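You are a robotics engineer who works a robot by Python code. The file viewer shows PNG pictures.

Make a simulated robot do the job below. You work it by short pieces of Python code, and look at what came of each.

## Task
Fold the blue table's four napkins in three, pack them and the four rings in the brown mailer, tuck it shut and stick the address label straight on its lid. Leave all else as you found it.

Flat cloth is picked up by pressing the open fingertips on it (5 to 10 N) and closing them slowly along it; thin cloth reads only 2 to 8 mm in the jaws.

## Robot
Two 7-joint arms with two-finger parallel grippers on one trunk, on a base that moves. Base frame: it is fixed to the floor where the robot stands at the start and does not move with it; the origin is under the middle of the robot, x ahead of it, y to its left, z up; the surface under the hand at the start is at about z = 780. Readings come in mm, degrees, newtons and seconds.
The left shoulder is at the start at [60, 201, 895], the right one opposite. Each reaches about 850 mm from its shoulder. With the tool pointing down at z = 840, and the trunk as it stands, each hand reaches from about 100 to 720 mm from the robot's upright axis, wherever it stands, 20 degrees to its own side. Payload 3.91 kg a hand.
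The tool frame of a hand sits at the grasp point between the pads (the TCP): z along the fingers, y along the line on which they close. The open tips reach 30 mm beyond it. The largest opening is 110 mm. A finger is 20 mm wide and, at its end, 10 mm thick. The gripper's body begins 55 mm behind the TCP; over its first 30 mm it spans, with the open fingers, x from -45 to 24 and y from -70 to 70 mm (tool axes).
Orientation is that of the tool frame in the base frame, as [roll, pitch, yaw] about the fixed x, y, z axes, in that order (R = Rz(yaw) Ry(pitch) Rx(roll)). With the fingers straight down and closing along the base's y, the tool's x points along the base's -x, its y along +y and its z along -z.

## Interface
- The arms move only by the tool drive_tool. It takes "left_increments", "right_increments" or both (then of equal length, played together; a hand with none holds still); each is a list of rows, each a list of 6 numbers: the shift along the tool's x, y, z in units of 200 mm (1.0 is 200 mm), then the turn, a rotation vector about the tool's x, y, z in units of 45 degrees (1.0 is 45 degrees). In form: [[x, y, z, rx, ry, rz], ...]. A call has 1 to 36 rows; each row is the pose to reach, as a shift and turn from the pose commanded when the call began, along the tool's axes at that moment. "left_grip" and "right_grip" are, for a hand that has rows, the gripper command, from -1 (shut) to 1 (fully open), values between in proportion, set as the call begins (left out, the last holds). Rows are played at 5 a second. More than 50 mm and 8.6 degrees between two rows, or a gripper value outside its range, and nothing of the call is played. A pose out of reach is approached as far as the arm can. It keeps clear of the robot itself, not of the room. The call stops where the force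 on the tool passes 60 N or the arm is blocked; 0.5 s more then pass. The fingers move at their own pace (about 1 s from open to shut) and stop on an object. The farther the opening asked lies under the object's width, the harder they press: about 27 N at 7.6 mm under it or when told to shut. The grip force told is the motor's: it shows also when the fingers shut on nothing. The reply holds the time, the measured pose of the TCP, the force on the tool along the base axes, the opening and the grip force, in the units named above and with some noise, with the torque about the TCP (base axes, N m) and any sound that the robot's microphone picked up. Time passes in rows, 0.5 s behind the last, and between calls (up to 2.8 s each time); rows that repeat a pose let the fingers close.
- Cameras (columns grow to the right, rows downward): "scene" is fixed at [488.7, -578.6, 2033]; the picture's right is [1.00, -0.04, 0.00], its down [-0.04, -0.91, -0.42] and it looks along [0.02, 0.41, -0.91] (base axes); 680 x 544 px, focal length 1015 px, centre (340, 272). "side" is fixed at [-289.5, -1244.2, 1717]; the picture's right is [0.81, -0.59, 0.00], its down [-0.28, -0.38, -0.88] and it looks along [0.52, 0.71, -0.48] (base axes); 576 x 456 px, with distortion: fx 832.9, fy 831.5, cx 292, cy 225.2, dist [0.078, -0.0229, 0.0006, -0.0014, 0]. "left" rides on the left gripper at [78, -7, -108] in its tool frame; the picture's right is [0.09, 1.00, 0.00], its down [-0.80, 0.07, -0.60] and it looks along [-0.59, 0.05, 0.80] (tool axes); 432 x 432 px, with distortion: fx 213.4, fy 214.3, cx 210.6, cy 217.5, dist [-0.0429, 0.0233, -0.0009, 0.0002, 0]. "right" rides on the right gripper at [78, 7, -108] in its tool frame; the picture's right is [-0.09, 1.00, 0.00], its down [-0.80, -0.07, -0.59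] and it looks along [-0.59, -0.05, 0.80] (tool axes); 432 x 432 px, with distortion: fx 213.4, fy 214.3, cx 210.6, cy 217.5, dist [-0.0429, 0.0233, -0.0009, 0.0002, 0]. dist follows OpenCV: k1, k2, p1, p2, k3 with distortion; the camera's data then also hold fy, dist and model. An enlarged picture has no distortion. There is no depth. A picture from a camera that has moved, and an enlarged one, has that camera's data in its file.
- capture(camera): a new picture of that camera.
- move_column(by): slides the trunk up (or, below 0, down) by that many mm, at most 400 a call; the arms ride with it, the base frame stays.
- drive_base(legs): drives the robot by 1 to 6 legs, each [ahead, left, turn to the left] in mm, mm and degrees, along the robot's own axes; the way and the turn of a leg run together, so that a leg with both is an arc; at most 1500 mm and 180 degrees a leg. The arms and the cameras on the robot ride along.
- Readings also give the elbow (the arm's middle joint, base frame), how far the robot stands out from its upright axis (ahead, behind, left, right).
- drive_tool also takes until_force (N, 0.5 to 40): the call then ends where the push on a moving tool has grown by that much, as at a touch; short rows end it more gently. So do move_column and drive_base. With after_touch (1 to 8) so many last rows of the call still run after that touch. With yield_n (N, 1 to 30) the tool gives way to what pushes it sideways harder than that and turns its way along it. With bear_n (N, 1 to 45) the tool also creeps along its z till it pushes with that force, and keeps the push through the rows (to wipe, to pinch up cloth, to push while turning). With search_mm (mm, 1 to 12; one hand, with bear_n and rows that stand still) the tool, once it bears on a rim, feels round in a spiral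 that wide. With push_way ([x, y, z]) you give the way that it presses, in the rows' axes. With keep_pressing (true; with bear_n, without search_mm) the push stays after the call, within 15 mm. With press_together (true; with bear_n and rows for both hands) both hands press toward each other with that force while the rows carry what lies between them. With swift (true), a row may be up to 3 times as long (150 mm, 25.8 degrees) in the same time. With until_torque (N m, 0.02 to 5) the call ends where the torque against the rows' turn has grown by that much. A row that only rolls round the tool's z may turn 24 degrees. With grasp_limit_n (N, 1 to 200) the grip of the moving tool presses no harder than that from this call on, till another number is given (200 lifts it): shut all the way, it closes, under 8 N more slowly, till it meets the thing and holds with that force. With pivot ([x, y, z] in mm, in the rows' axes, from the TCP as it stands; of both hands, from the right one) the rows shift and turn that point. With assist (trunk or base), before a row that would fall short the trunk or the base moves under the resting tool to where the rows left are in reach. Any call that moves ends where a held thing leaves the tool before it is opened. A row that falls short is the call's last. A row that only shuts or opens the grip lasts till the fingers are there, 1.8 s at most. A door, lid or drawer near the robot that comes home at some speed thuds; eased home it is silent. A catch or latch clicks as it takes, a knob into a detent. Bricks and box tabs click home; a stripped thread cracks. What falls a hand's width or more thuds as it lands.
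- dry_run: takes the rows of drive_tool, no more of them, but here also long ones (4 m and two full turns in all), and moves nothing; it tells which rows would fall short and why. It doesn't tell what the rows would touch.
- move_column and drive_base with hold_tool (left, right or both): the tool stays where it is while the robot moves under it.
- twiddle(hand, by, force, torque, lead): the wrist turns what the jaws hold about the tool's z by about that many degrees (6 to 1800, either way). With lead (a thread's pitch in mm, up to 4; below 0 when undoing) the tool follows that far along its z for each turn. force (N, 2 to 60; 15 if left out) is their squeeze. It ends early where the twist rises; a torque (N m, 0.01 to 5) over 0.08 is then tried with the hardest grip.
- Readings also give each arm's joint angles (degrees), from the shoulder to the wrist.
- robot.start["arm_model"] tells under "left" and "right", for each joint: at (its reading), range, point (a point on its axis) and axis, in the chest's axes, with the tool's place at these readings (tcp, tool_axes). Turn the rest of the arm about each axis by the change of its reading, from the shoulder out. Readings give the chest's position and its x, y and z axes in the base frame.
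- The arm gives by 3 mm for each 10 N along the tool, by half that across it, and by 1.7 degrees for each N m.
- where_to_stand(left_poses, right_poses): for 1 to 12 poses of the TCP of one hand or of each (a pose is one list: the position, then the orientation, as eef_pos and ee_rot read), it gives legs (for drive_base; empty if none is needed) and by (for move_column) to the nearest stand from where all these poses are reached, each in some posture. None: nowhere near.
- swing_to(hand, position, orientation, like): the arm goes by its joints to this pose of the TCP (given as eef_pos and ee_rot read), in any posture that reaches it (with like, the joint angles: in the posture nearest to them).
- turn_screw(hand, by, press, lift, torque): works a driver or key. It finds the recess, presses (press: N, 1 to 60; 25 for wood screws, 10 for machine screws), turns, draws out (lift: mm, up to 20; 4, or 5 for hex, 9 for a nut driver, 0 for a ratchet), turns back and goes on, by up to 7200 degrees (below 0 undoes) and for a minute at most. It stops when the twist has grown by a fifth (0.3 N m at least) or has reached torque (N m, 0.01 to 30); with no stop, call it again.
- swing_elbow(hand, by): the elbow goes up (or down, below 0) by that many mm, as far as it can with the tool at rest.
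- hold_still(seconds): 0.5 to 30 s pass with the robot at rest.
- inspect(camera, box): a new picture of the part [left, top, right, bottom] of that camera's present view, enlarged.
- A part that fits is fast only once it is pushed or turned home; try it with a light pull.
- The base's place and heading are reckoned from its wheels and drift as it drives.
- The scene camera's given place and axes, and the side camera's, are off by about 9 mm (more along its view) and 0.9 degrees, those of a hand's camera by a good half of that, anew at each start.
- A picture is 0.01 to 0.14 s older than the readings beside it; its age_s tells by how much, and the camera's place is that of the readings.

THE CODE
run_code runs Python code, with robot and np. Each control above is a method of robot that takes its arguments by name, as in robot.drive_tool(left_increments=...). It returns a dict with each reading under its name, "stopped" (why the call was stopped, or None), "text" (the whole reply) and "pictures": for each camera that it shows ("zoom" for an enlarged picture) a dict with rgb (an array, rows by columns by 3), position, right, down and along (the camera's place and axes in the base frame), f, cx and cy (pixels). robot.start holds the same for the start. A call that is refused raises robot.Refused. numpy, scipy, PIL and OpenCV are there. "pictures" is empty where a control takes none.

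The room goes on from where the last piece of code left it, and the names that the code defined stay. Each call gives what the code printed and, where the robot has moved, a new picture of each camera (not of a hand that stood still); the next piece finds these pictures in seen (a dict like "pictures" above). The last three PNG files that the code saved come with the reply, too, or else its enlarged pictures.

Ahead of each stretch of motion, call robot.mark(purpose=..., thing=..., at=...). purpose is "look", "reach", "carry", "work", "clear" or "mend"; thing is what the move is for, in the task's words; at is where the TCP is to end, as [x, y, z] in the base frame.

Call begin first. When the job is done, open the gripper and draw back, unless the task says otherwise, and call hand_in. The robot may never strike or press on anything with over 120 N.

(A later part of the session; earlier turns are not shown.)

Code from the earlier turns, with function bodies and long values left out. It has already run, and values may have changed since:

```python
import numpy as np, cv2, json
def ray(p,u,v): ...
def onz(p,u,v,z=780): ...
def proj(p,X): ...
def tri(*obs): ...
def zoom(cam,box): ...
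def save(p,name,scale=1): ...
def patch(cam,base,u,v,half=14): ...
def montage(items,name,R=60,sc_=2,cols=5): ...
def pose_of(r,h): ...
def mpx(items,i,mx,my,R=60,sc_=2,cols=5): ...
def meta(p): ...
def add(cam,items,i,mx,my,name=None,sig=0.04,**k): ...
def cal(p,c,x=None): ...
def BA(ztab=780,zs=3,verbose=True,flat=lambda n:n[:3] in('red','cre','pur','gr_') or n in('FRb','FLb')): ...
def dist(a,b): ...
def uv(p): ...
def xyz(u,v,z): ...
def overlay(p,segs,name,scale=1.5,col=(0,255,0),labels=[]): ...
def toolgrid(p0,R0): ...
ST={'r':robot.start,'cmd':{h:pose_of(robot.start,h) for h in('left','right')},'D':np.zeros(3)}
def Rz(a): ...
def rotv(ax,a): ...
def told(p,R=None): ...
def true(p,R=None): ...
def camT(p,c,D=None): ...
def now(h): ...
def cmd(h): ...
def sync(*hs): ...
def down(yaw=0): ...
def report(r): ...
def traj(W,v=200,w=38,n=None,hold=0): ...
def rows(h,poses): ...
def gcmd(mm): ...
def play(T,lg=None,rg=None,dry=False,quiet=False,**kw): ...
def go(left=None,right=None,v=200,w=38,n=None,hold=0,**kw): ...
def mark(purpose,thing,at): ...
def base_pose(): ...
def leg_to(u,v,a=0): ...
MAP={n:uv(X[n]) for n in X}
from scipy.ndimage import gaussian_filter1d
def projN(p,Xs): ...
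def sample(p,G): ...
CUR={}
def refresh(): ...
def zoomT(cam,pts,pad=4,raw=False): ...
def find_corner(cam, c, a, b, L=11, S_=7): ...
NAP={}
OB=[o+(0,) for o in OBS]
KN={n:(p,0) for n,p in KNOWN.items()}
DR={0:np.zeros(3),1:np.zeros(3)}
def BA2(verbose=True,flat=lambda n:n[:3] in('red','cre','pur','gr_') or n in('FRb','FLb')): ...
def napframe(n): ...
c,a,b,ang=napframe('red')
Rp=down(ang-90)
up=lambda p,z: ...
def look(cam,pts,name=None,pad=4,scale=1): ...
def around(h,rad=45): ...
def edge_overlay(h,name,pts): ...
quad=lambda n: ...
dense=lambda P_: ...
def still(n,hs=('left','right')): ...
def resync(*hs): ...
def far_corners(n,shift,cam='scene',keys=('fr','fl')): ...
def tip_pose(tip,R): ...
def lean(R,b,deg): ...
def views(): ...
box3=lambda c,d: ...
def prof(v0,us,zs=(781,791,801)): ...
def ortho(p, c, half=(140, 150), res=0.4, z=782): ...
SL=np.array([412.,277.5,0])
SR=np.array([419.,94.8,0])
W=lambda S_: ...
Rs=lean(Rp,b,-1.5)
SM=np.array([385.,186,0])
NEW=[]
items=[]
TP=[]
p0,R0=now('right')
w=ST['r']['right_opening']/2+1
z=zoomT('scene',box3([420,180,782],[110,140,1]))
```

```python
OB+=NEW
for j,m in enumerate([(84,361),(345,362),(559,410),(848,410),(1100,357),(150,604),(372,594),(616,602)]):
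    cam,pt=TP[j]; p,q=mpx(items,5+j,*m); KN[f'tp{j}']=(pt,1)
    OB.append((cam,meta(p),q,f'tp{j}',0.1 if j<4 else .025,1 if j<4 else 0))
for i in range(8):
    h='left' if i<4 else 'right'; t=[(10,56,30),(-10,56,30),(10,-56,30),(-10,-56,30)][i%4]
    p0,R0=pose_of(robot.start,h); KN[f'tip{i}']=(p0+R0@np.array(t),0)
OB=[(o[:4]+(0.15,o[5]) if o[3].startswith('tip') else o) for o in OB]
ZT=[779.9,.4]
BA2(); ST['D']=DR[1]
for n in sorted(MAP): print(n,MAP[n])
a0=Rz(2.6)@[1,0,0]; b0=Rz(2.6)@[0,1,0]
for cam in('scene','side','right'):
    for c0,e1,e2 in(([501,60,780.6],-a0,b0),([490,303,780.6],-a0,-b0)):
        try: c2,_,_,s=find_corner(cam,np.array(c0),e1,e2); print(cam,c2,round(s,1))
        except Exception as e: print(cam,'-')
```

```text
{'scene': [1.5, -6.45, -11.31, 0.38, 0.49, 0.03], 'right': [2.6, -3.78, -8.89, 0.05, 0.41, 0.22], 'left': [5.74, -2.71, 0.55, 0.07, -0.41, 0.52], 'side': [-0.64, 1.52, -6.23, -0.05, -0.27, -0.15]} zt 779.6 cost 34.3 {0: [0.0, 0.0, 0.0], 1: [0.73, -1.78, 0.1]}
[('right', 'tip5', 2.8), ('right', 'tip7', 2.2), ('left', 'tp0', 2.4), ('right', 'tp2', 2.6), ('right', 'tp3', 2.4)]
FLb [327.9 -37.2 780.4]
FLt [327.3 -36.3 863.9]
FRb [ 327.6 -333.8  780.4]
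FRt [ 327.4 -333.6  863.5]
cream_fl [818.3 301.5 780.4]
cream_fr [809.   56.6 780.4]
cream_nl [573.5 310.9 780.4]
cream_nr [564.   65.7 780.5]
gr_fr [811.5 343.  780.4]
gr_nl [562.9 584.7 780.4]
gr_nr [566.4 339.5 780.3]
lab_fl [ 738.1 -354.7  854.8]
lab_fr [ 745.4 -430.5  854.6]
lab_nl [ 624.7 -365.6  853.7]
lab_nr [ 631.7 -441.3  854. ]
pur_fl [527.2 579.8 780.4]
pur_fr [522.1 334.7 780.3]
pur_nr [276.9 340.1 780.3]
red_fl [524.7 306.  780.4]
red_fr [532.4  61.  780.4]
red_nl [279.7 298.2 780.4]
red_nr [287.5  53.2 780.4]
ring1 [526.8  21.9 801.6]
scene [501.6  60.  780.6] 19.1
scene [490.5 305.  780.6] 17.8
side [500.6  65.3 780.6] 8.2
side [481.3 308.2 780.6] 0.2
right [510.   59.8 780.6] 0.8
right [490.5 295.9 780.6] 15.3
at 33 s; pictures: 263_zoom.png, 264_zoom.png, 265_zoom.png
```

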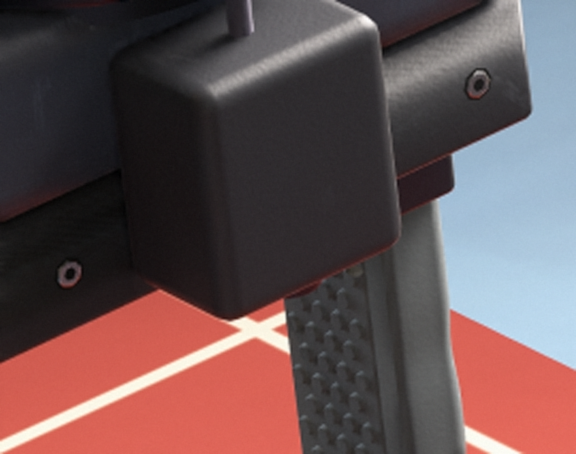

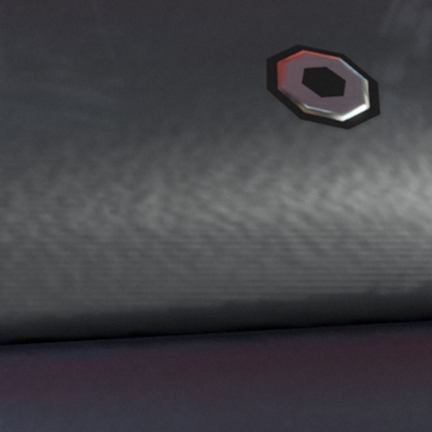

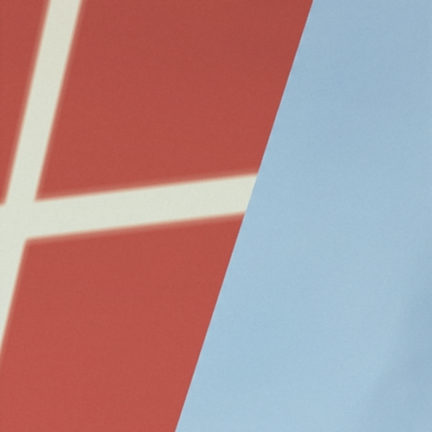

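```python
ang=2.6; a=Rz(ang)@[1,0,0]; b=Rz(ang)@[0,1,0]; Rp=down(ang-90)
Fr=np.array([501.6,60,0]); PR=Fr-12*a+36*b; PL=Fr-12*a+(244.5-24)*b
mark('reach','red napkin',up(PL,815))
r=go(right=[tip_pose([388,184,812],Rp)],v=140,quiet=True)
r=go(left=[tip_pose(up(PL+[-10,10,0],805),Rp),tip_pose(up(PL,785),Rp)],right=[tip_pose(up(PR+[-10,10,0],808),Rp),tip_pose(up(PR,785),Rp)],v=150,lg=18,rg=18)
def edge_off(h,e0,S_=7,xs=(12,20),z=780.7):
    # where the cloth's edge crosses the closing line, in mm from the TCP along tool y
    p0,R0=now(h); CUR[h]=robot.capture(camera=h)['pictures'][h]
    c0=up(p0+R0[:,1]*e0+R0[:,0]*16,z); p=zoomT(h,box3(c0,[20,20,1]))
    s=np.arange(-S_,S_,.1); t=np.arange(xs[0],xs[1],.25)
    G=p0+t[:,None,None]*R0[:,0]+(e0+s)[None,:,None]*R0[:,1]; G[...,2]=z
    I=sample(p,G).astype(float).mean(0); g=np.linalg.norm(gaussian_filter1d(I,3,axis=0,order=1),axis=1); k=g.argmax()
    return round(e0+s[k],1),round(g[k],1)
print([edge_off(h,12) for h in('left','right')])
look('left',around('left',30),'left.png'); look('right',around('right',30),'right.png')
```

```text
t 35.7 stopped None base [1.9, 241.2, 10.2] chest z 894.4
  left [479.3 279.9 815.1] z-ax [-0.0, -0.0, -1.0] F [0.1 0.3 0. ] open 18.1 grip 0.1 elb [ 283.  466. 1180.] q [-23, 35, 7, 98, -25, 60, -44]
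  right [487.   93.9 815.6] z-ax [-0.0, 0.0, -1.0] F [0.  0.1 0. ] open 18.1 grip 0.0 elb [ 261.  -56. 1179.] q [-3, 28, 14, 103, -30, 60, 121]
  > left joints allow a turn about the tool's z of: [150.0, -280.0]
  > right joints allow a turn about the tool's z of: [130.0, -320.0]
[(np.float64(11.5), np.float64(18.8)), (np.float64(12.6), np.float64(20.6))]
at 36 s; pictures: scene, right, left, side, left.png, right.png
```

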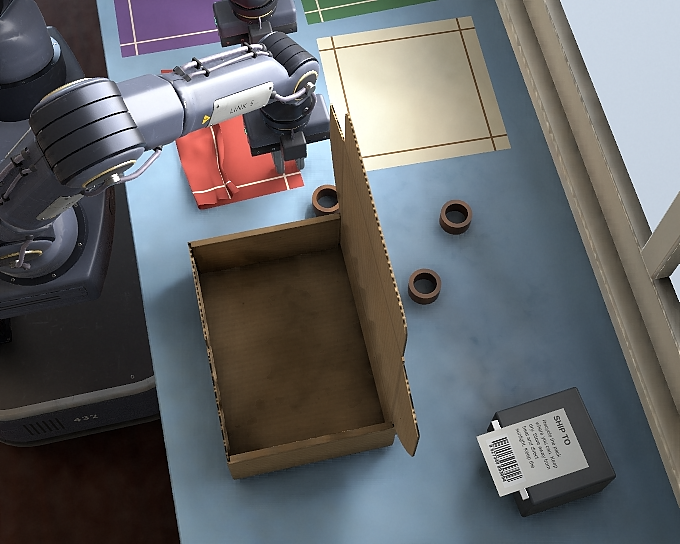

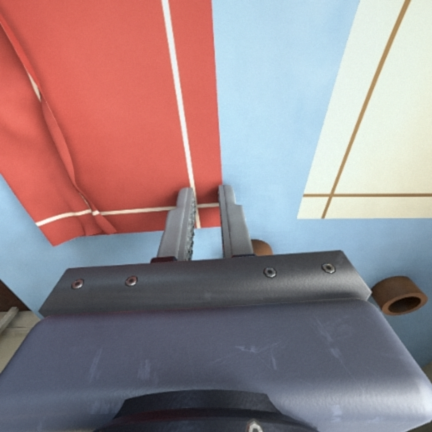

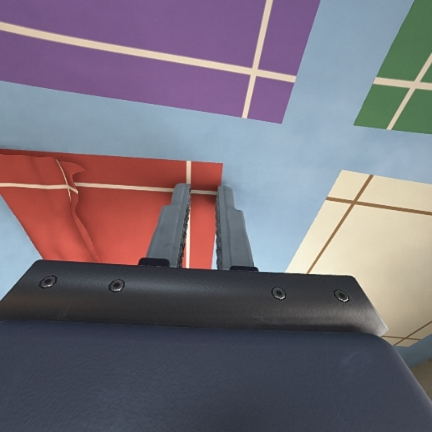

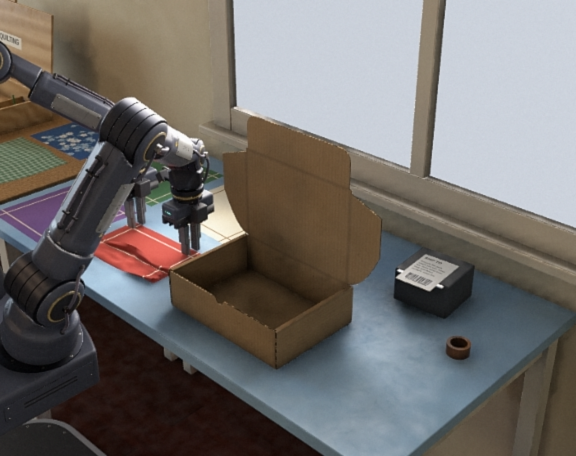

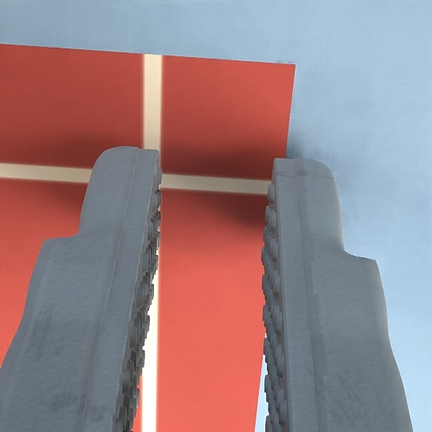

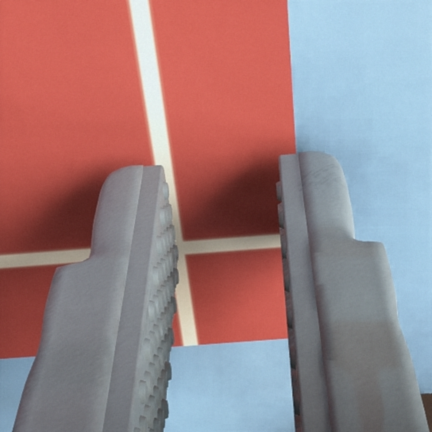

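```python
def pinch(thing,shift={},z=811,F=7,limit=20,hs=('left','right'),n1=4,n2=5):
    mark('work',thing,up(cmd(hs[0])[0],z))
    T={h:[(up(cmd(h)[0]+shift.get(h,0),zz),cmd(h)[1]) for zz in [z+1]+[z-.5]*(n1-1)] for h in hs}
    play(T,bear_n=F,quiet=True); resync(*hs)
    r=play(still(n2,hs),lg=0,rg=0,bear_n=F,grasp_limit_n=limit); resync(*hs); return r
r=pinch('red napkin',{'left':-.7*a})
look('left',around('left',35),'left.png',scale=1.5); look('right',around('right',35),'right.png',scale=1.5)
z=look('scene',box3([420,180,782],[110,140,1])); ortho(z,[420,180],(110,140),.3,z=780.6).save('scene.png')
```

```text
t 39.7 stopped None base [1.9, 241.2, 10.2] chest z 894.5
  left [478.9 279.3 811.1] z-ax [-0.0, -0.0, -1.0] F [0.  0.8 6.8] open 0.0 grip 21.7 elb [ 286.  464. 1179.] q [-23, 36, 7, 98, -25, 59, -44]
  right [487.2  94.6 811.2] z-ax [-0.0, 0.0, -1.0] F [-0.7 -0.4  7.2] open 0.0 grip 21.4 elb [ 264.  -55. 1177.] q [-3, 28, 14, 103, -30, 59, 121]
  > left joints allow a turn about the tool's z of: [150.0, -280.0]
  > right joints allow a turn about the tool's z of: [130.0, -320.0]
at 40 s; pictures: scene, right, left, side, left.png, right.png, scene.png
```

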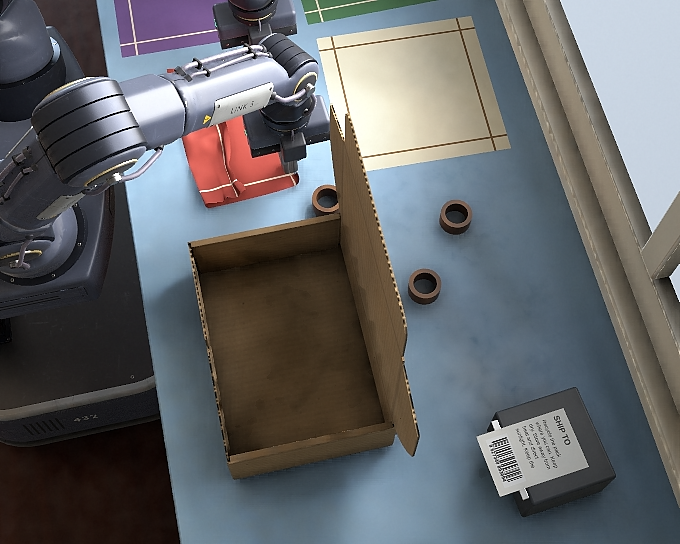

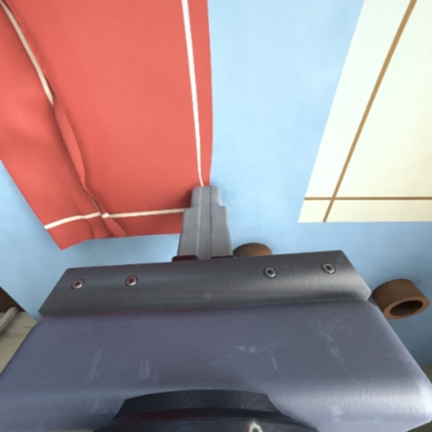

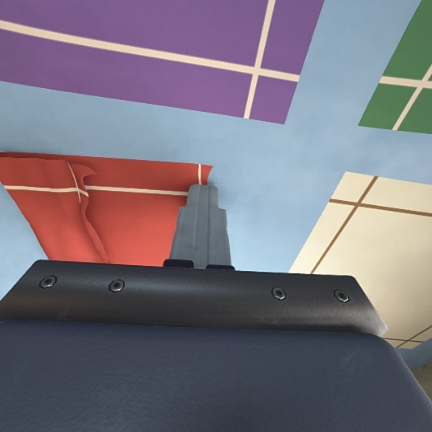

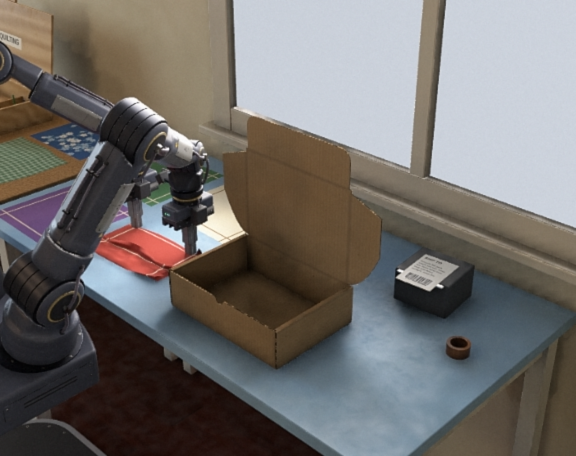

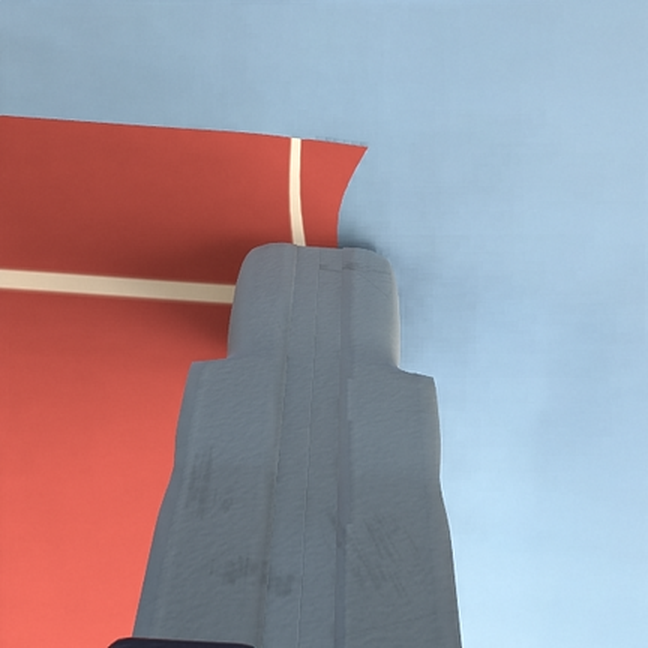

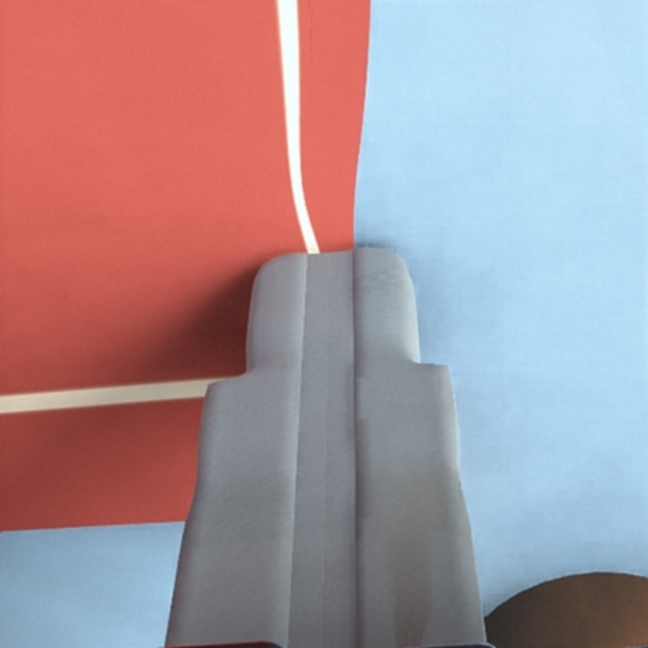

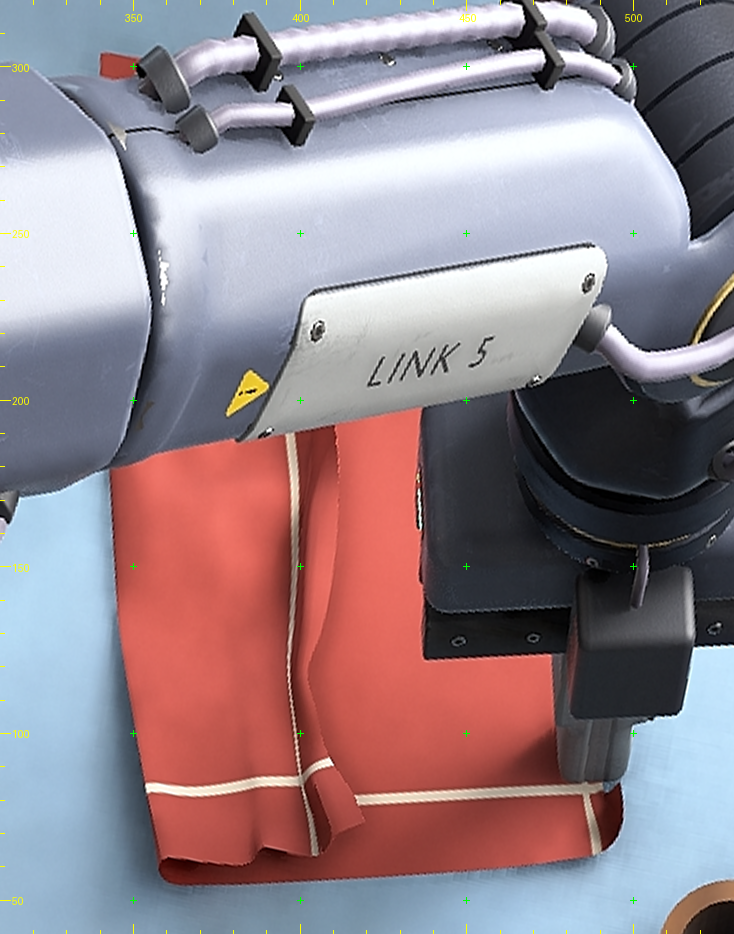

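```python
look('side',box3([488,120,790],[25,70,15]),'side.png',scale=1.5); look('scene',box3([490,75,790],[25,25,15]),'scene.png',scale=1.2)
```

```text
at 40 s; pictures: side.png, scene.png
```

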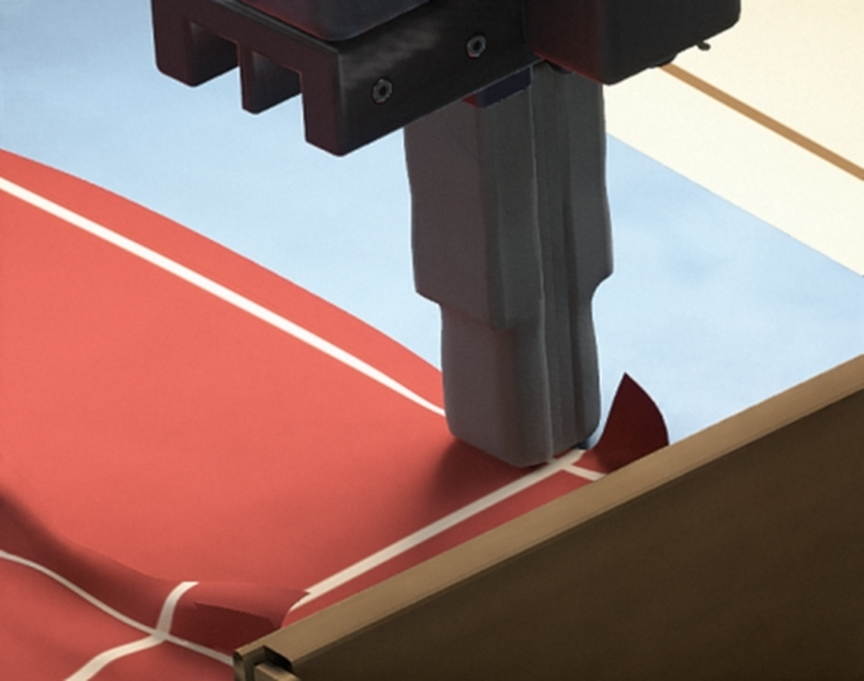

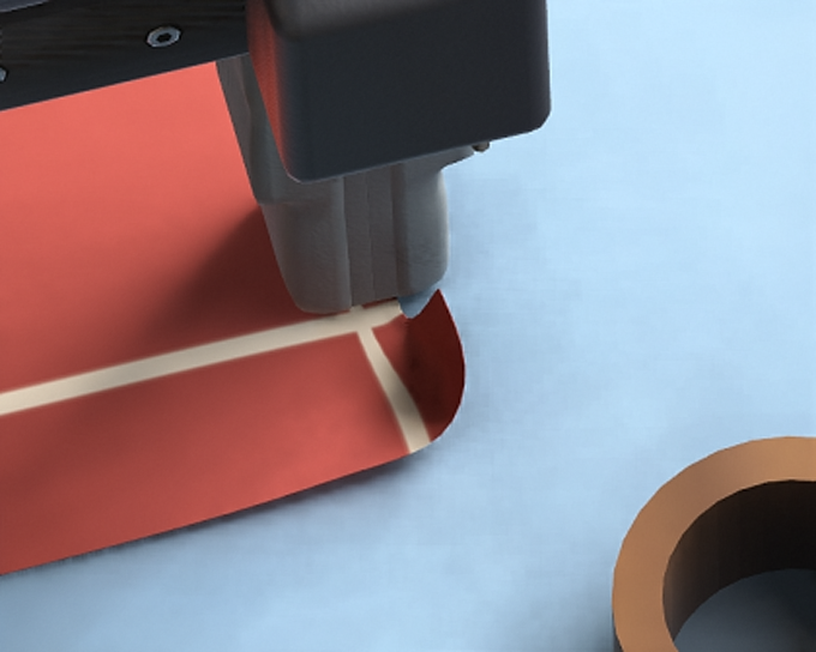

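```python
TL,TR=[up(now(h)[0],781) for h in('left','right')]
mark('work','red napkin',TL-4*a+[0,0,40])
r=go(left=[tip_pose(TL-3*a+[0,0,10],Rp)],right=[tip_pose(TR-3*a+[0,0,10],Rp)],n=2)
look('left',around('left',35),'left.png',scale=1.5); look('right',around('right',35),'right.png',scale=1.5); look('side',box3([488,120,790],[25,70,15]),'side.png',scale=1.5)
```

```text
t 40.5 stopped None base [1.9, 241.2, 10.2] chest z 894.3
  left [475.2 279.3 820.2] z-ax [-0.0, -0.0, -1.0] F [ 0.2  0.4 -0.3] open 0.0 grip 21.2 elb [ 280.  468. 1182.] q [-23, 34, 7, 98, -25, 60, -44]
  right [483.7  94.5 820.2] z-ax [-0.0, 0.0, -1.0] F [-0.3  0.2 -0.1] open 0.0 grip 21.0 elb [ 256.  -57. 1181.] q [-3, 27, 14, 103, -30, 60, 121]
  > left joints allow a turn about the tool's z of: [150.0, -280.0]
  > right joints allow a turn about the tool's z of: [130.0, -320.0]
at 41 s; pictures: scene, right, left, side, left.png, right.png, side.png
```

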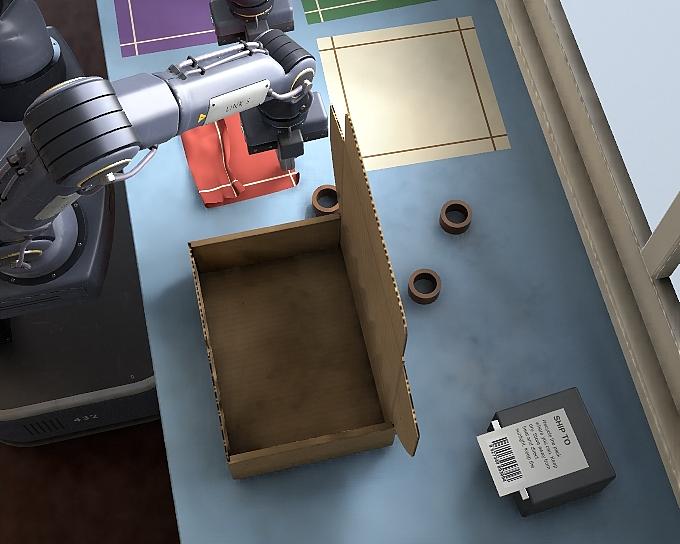

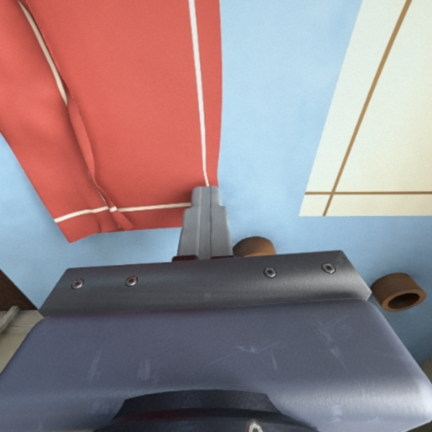

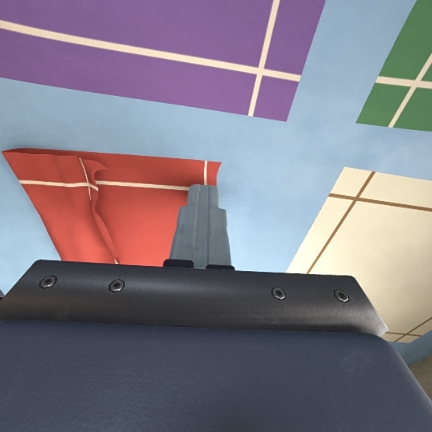

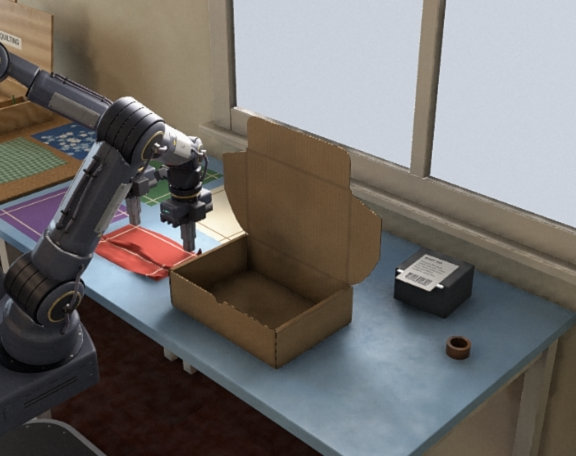

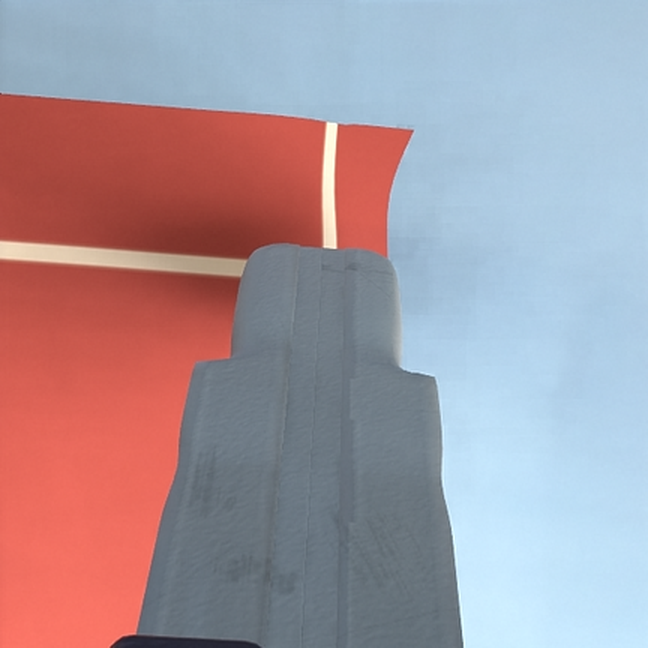

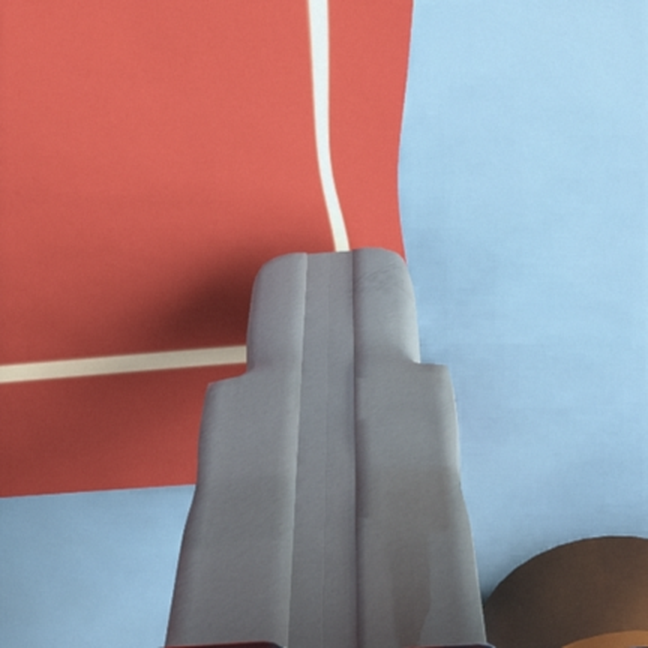

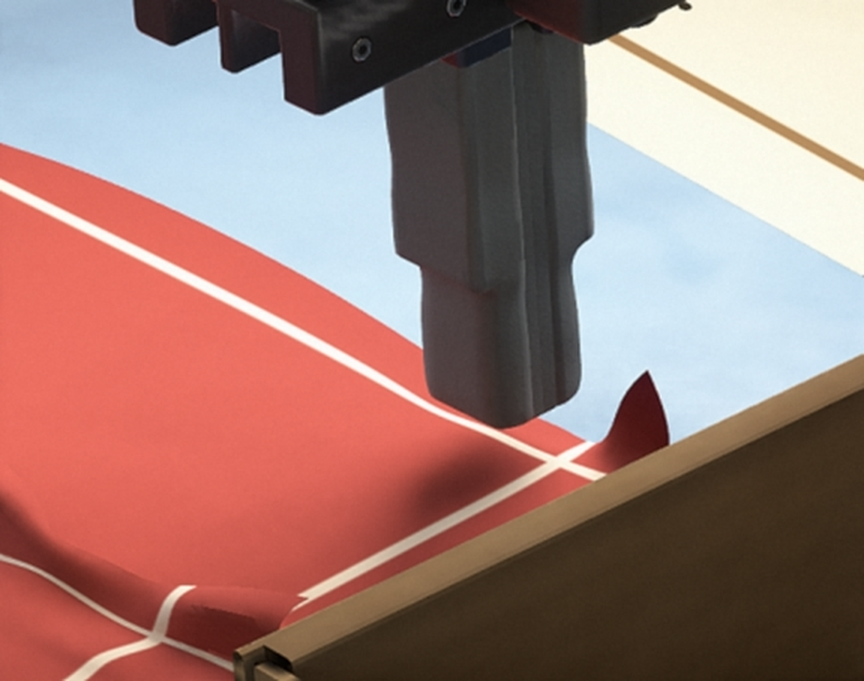

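```python
z=look('scene',box3([485,80,785],[30,35,5])); ortho(z,[485,80],(35,35),.1,z=780.6).save('scene.png')
z=look('right',box3([480,170,781],[60,70,1])); ortho(z,[480,160],(60,70),.2,z=780.6).save('right.png')
z=look('left',box3([478,295,781],[35,20,1])); ortho(z,[478,290],(40,25),.1,z=780.6).save('left.png')
```

```text
at 41 s; pictures: scene.png, right.png, left.png
```

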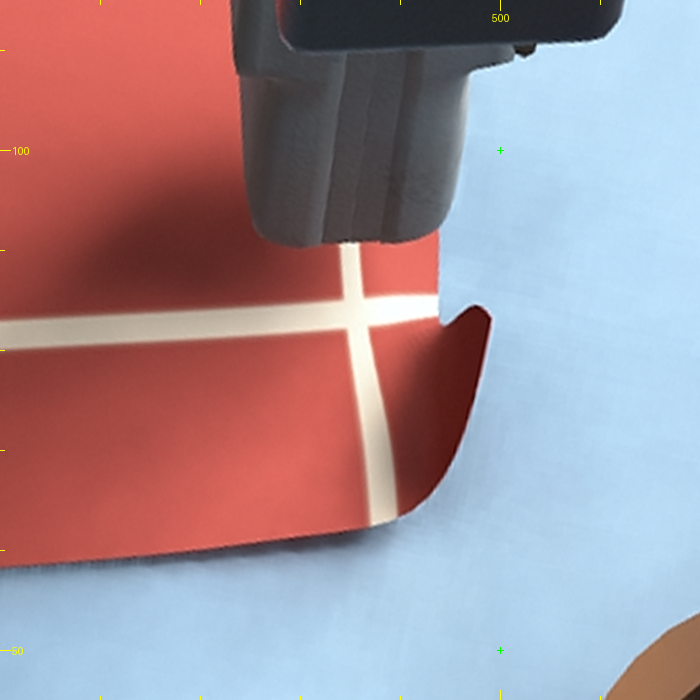

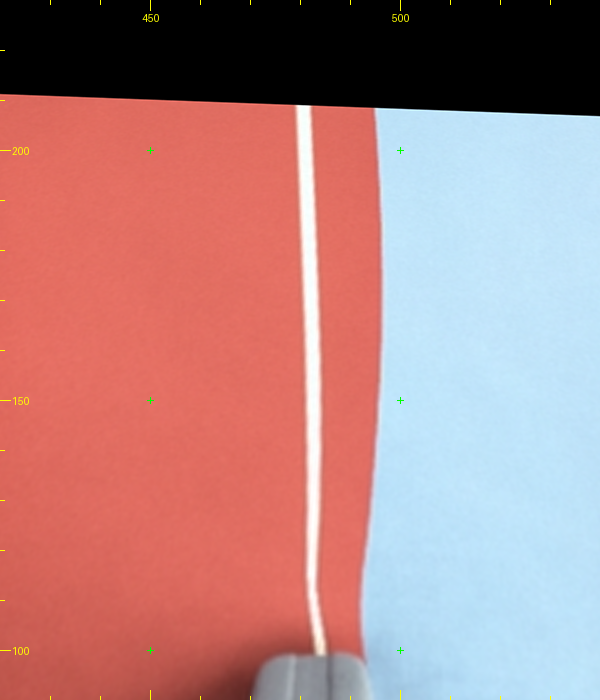

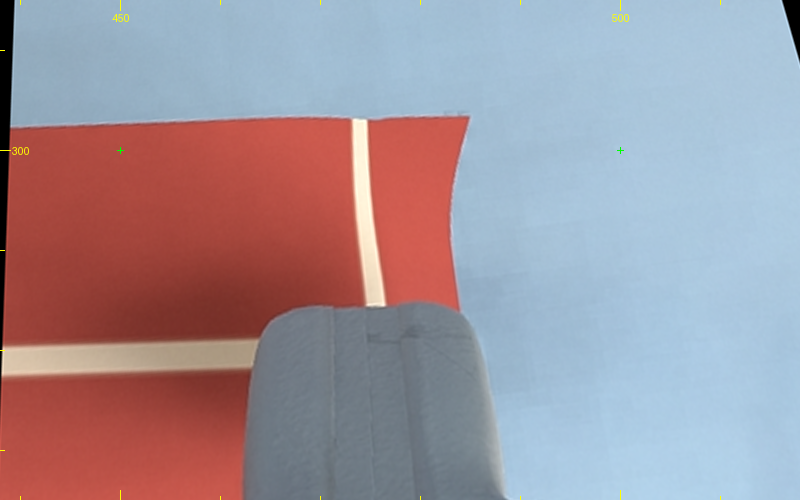

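```python
r=robot.hold_still(seconds=3); ST['r']=r
z=look('scene',box3([485,80,785],[30,35,5])); ortho(z,[485,80],(35,35),.1,z=780.6).save('scene.png')
z=look('right',box3([430,170,781],[100,70,1])); ortho(z,[430,160],(100,70),.25,z=780.6).save('right.png')
z=look('side',box3([420,150,785],[90,100,5]),'side.png',scale=1.5)
```

```text
at 44 s; pictures: scene, side, scene.png, right.png, side.png
```

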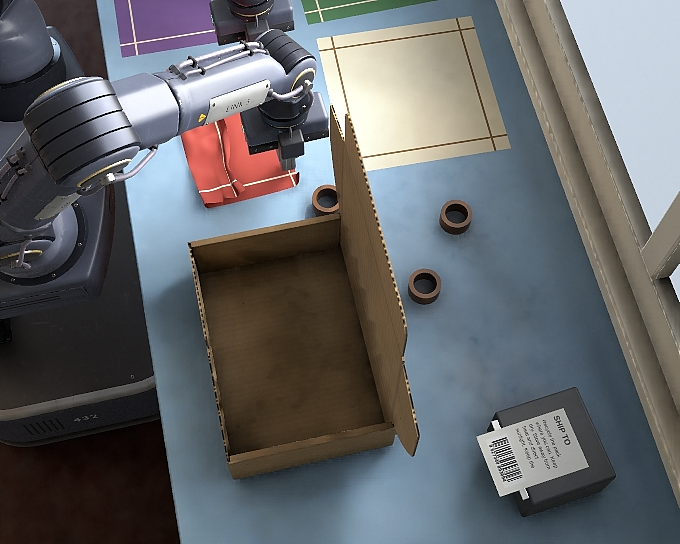

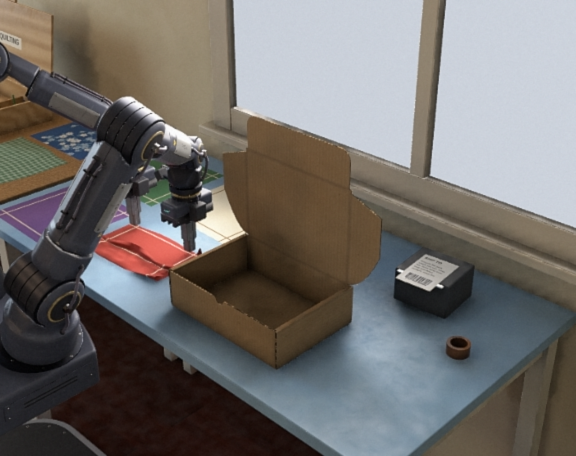

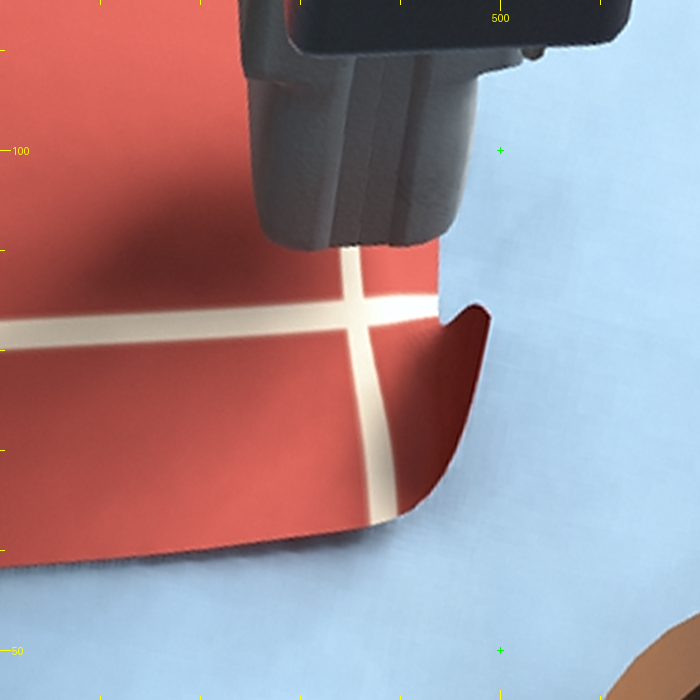

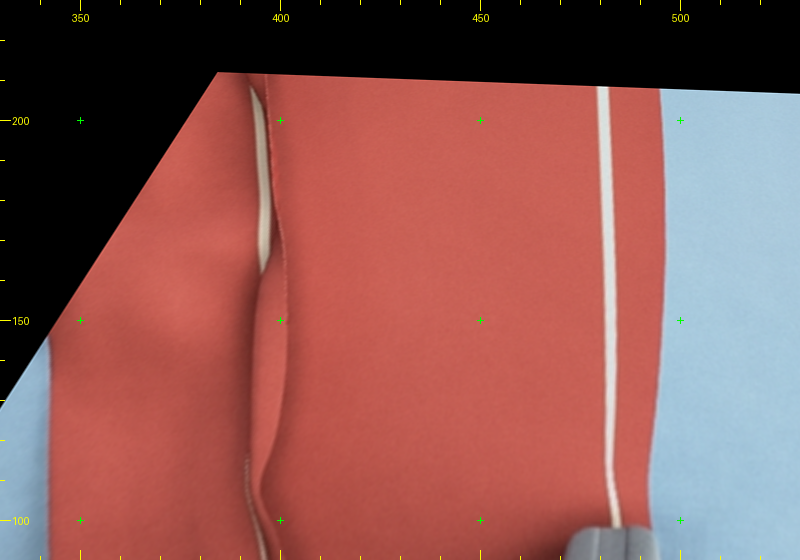

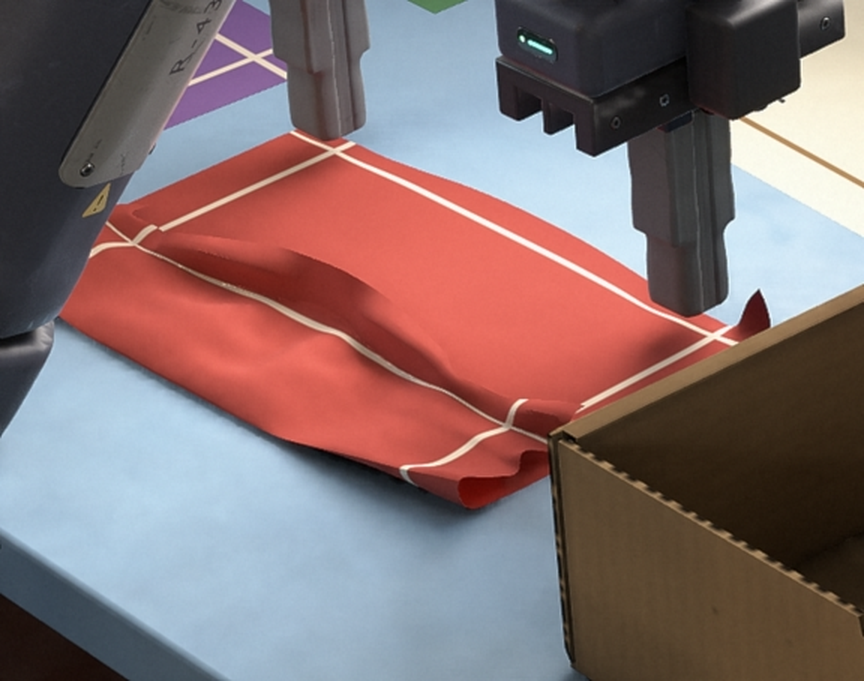

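```python
PL=np.array([484.,279.3,0])-19.5*a; PR=np.array([493.,94.5,0])-19.5*a
mark('mend','red napkin',up(PL,815))
r=go(left=[tip_pose(up(PL,785),Rp)],right=[tip_pose(up(PR,785),Rp)],n=3,lg=31,rg=31,quiet=True)
eo=[edge_off(h,19.5,S_=6,xs=(11,15)) for h in('left','right')]; print(eo)
r=pinch('red napkin',{h:np.clip(e[0]-19.5,-2,2)*a for h,e in zip(('left','right'),eo)})
look('left',around('left',35),'left.png',scale=1.5); look('right',around('right',45),'right.png',scale=1.5); look('side',box3([470,150,790],[40,110,15]),'side.png',scale=1.5)
```

```text
[(np.float64(19.0), np.float64(17.6)), (np.float64(19.2), np.float64(20.3))]
t 48.4 stopped None base [1.9, 241.2, 10.2] chest z 894.5
  left [463.7 278.5 811.1] z-ax [0.0, -0.0, -1.0] F [-1.2 -0.3  8.7] open 1.8 grip 16.1 elb [ 277.  467. 1184.] q [-23, 34, 7, 102, -25, 57, -42]
  right [473.1  93.4 811.2] z-ax [0.0, 0.0, -1.0] F [-0.6 -0.2  7. ] open 1.8 grip 16.4 elb [ 253.  -57. 1183.] q [-3, 26, 14, 106, -30, 58, 122]
  > left joints allow a turn about the tool's z of: [150.0, -290.0]
  > right joints allow a turn about the tool's z of: [130.0, -320.0]
at 48 s; pictures: scene, right, left, side, left.png, right.png, side.png
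```

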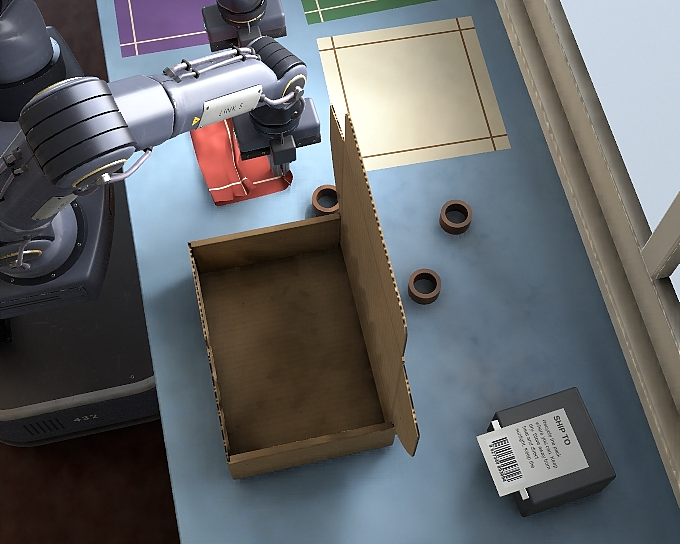

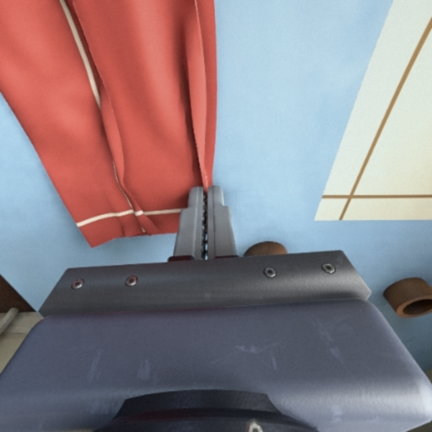

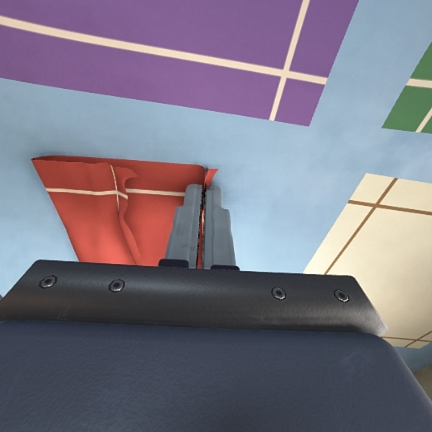

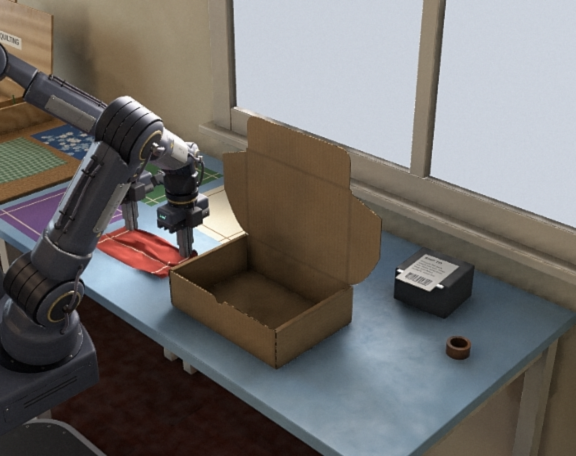

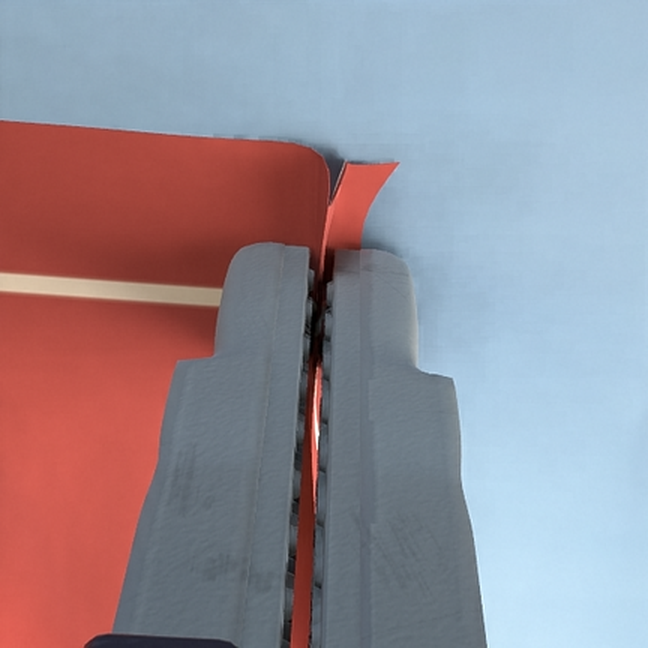

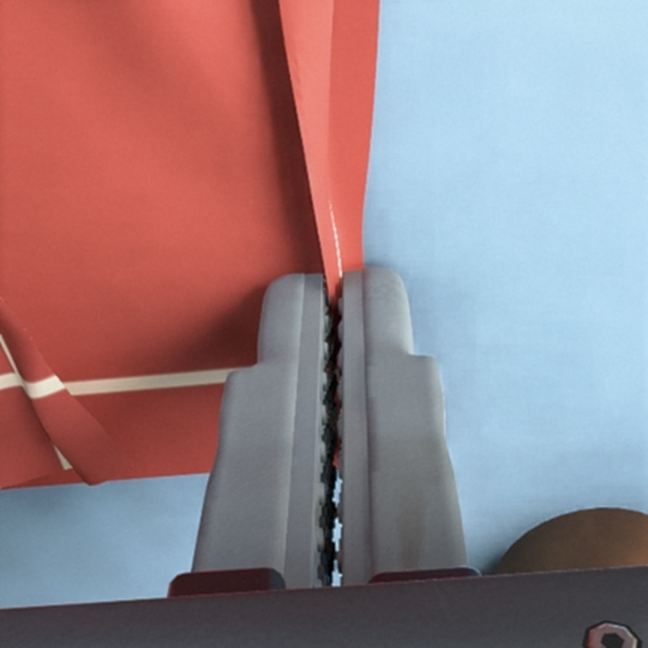

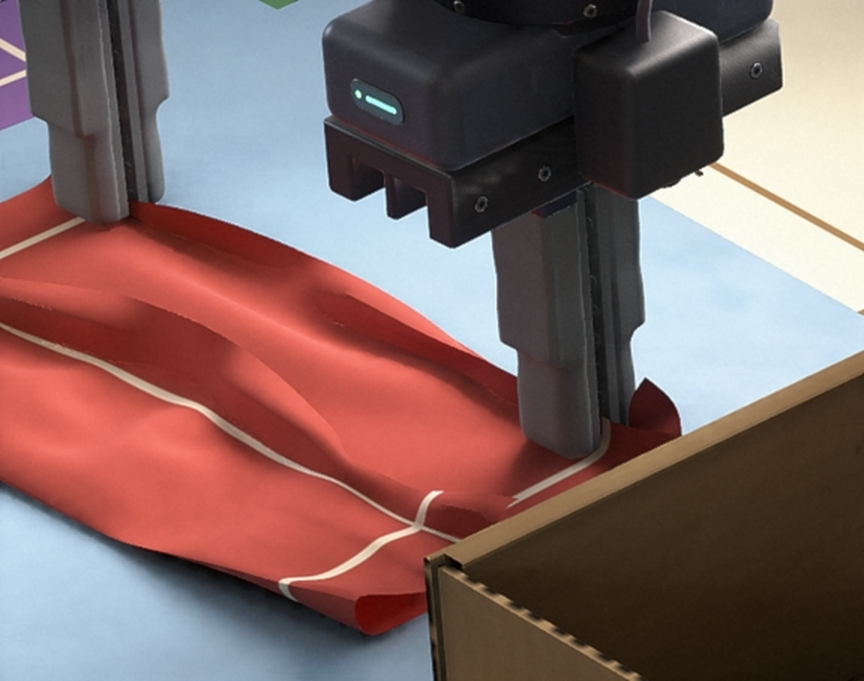

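```python
TL,TR=[up(now(h)[0],781) for h in('left','right')]
def W(T0):
    f=lambda d,z,t:tip_pose(T0+d*a+[0,0,z],lean(Rp,b,t))
    return [f(-7,16,-3),f(-32,41,-13),f(-56,37,-24),f(-70,24,-30)]
mark('work','red napkin',W(TL)[-1][0])
go(left=W(TL),right=W(TR),v=70,w=25,dry=True)
r=go(left=W(TL),right=W(TR),v=70,w=25)
look('left',around('left',60),'left.png',scale=1.5); look('right',around('right',60),'right.png',scale=1.5); look('side',box3([410,150,790],[60,110,15]),'side.png',scale=1.5)
```

```text
10 rows: every row is in reach
t 50.9 stopped None base [1.9, 241.2, 10.2] chest z 894.4
  left [377.7 274.7 830.8] z-ax [0.5, 0.02, -0.87] F [-0.3 -0.   0.1] open 1.8 grip 16.8 elb [ 176.  475. 1223.] q [-48, 19, 2, 132, -61, 42, 8]
  right [388.1  89.6 831. ] z-ax [0.5, 0.02, -0.87] F [0.8 0.2 0.2] open 1.8 grip 16.7 elb [ 112.  -76. 1213.] q [-11, 1, 14, 141, -63, 31, 160]
  > left joints allow a turn about the tool's z of: [180.0, -170.0]
  > right joints allow a turn about the tool's z of: [10.0, -330.0]
at 52 s; pictures: scene, right, left, side, left.png, right.png, side.png
```

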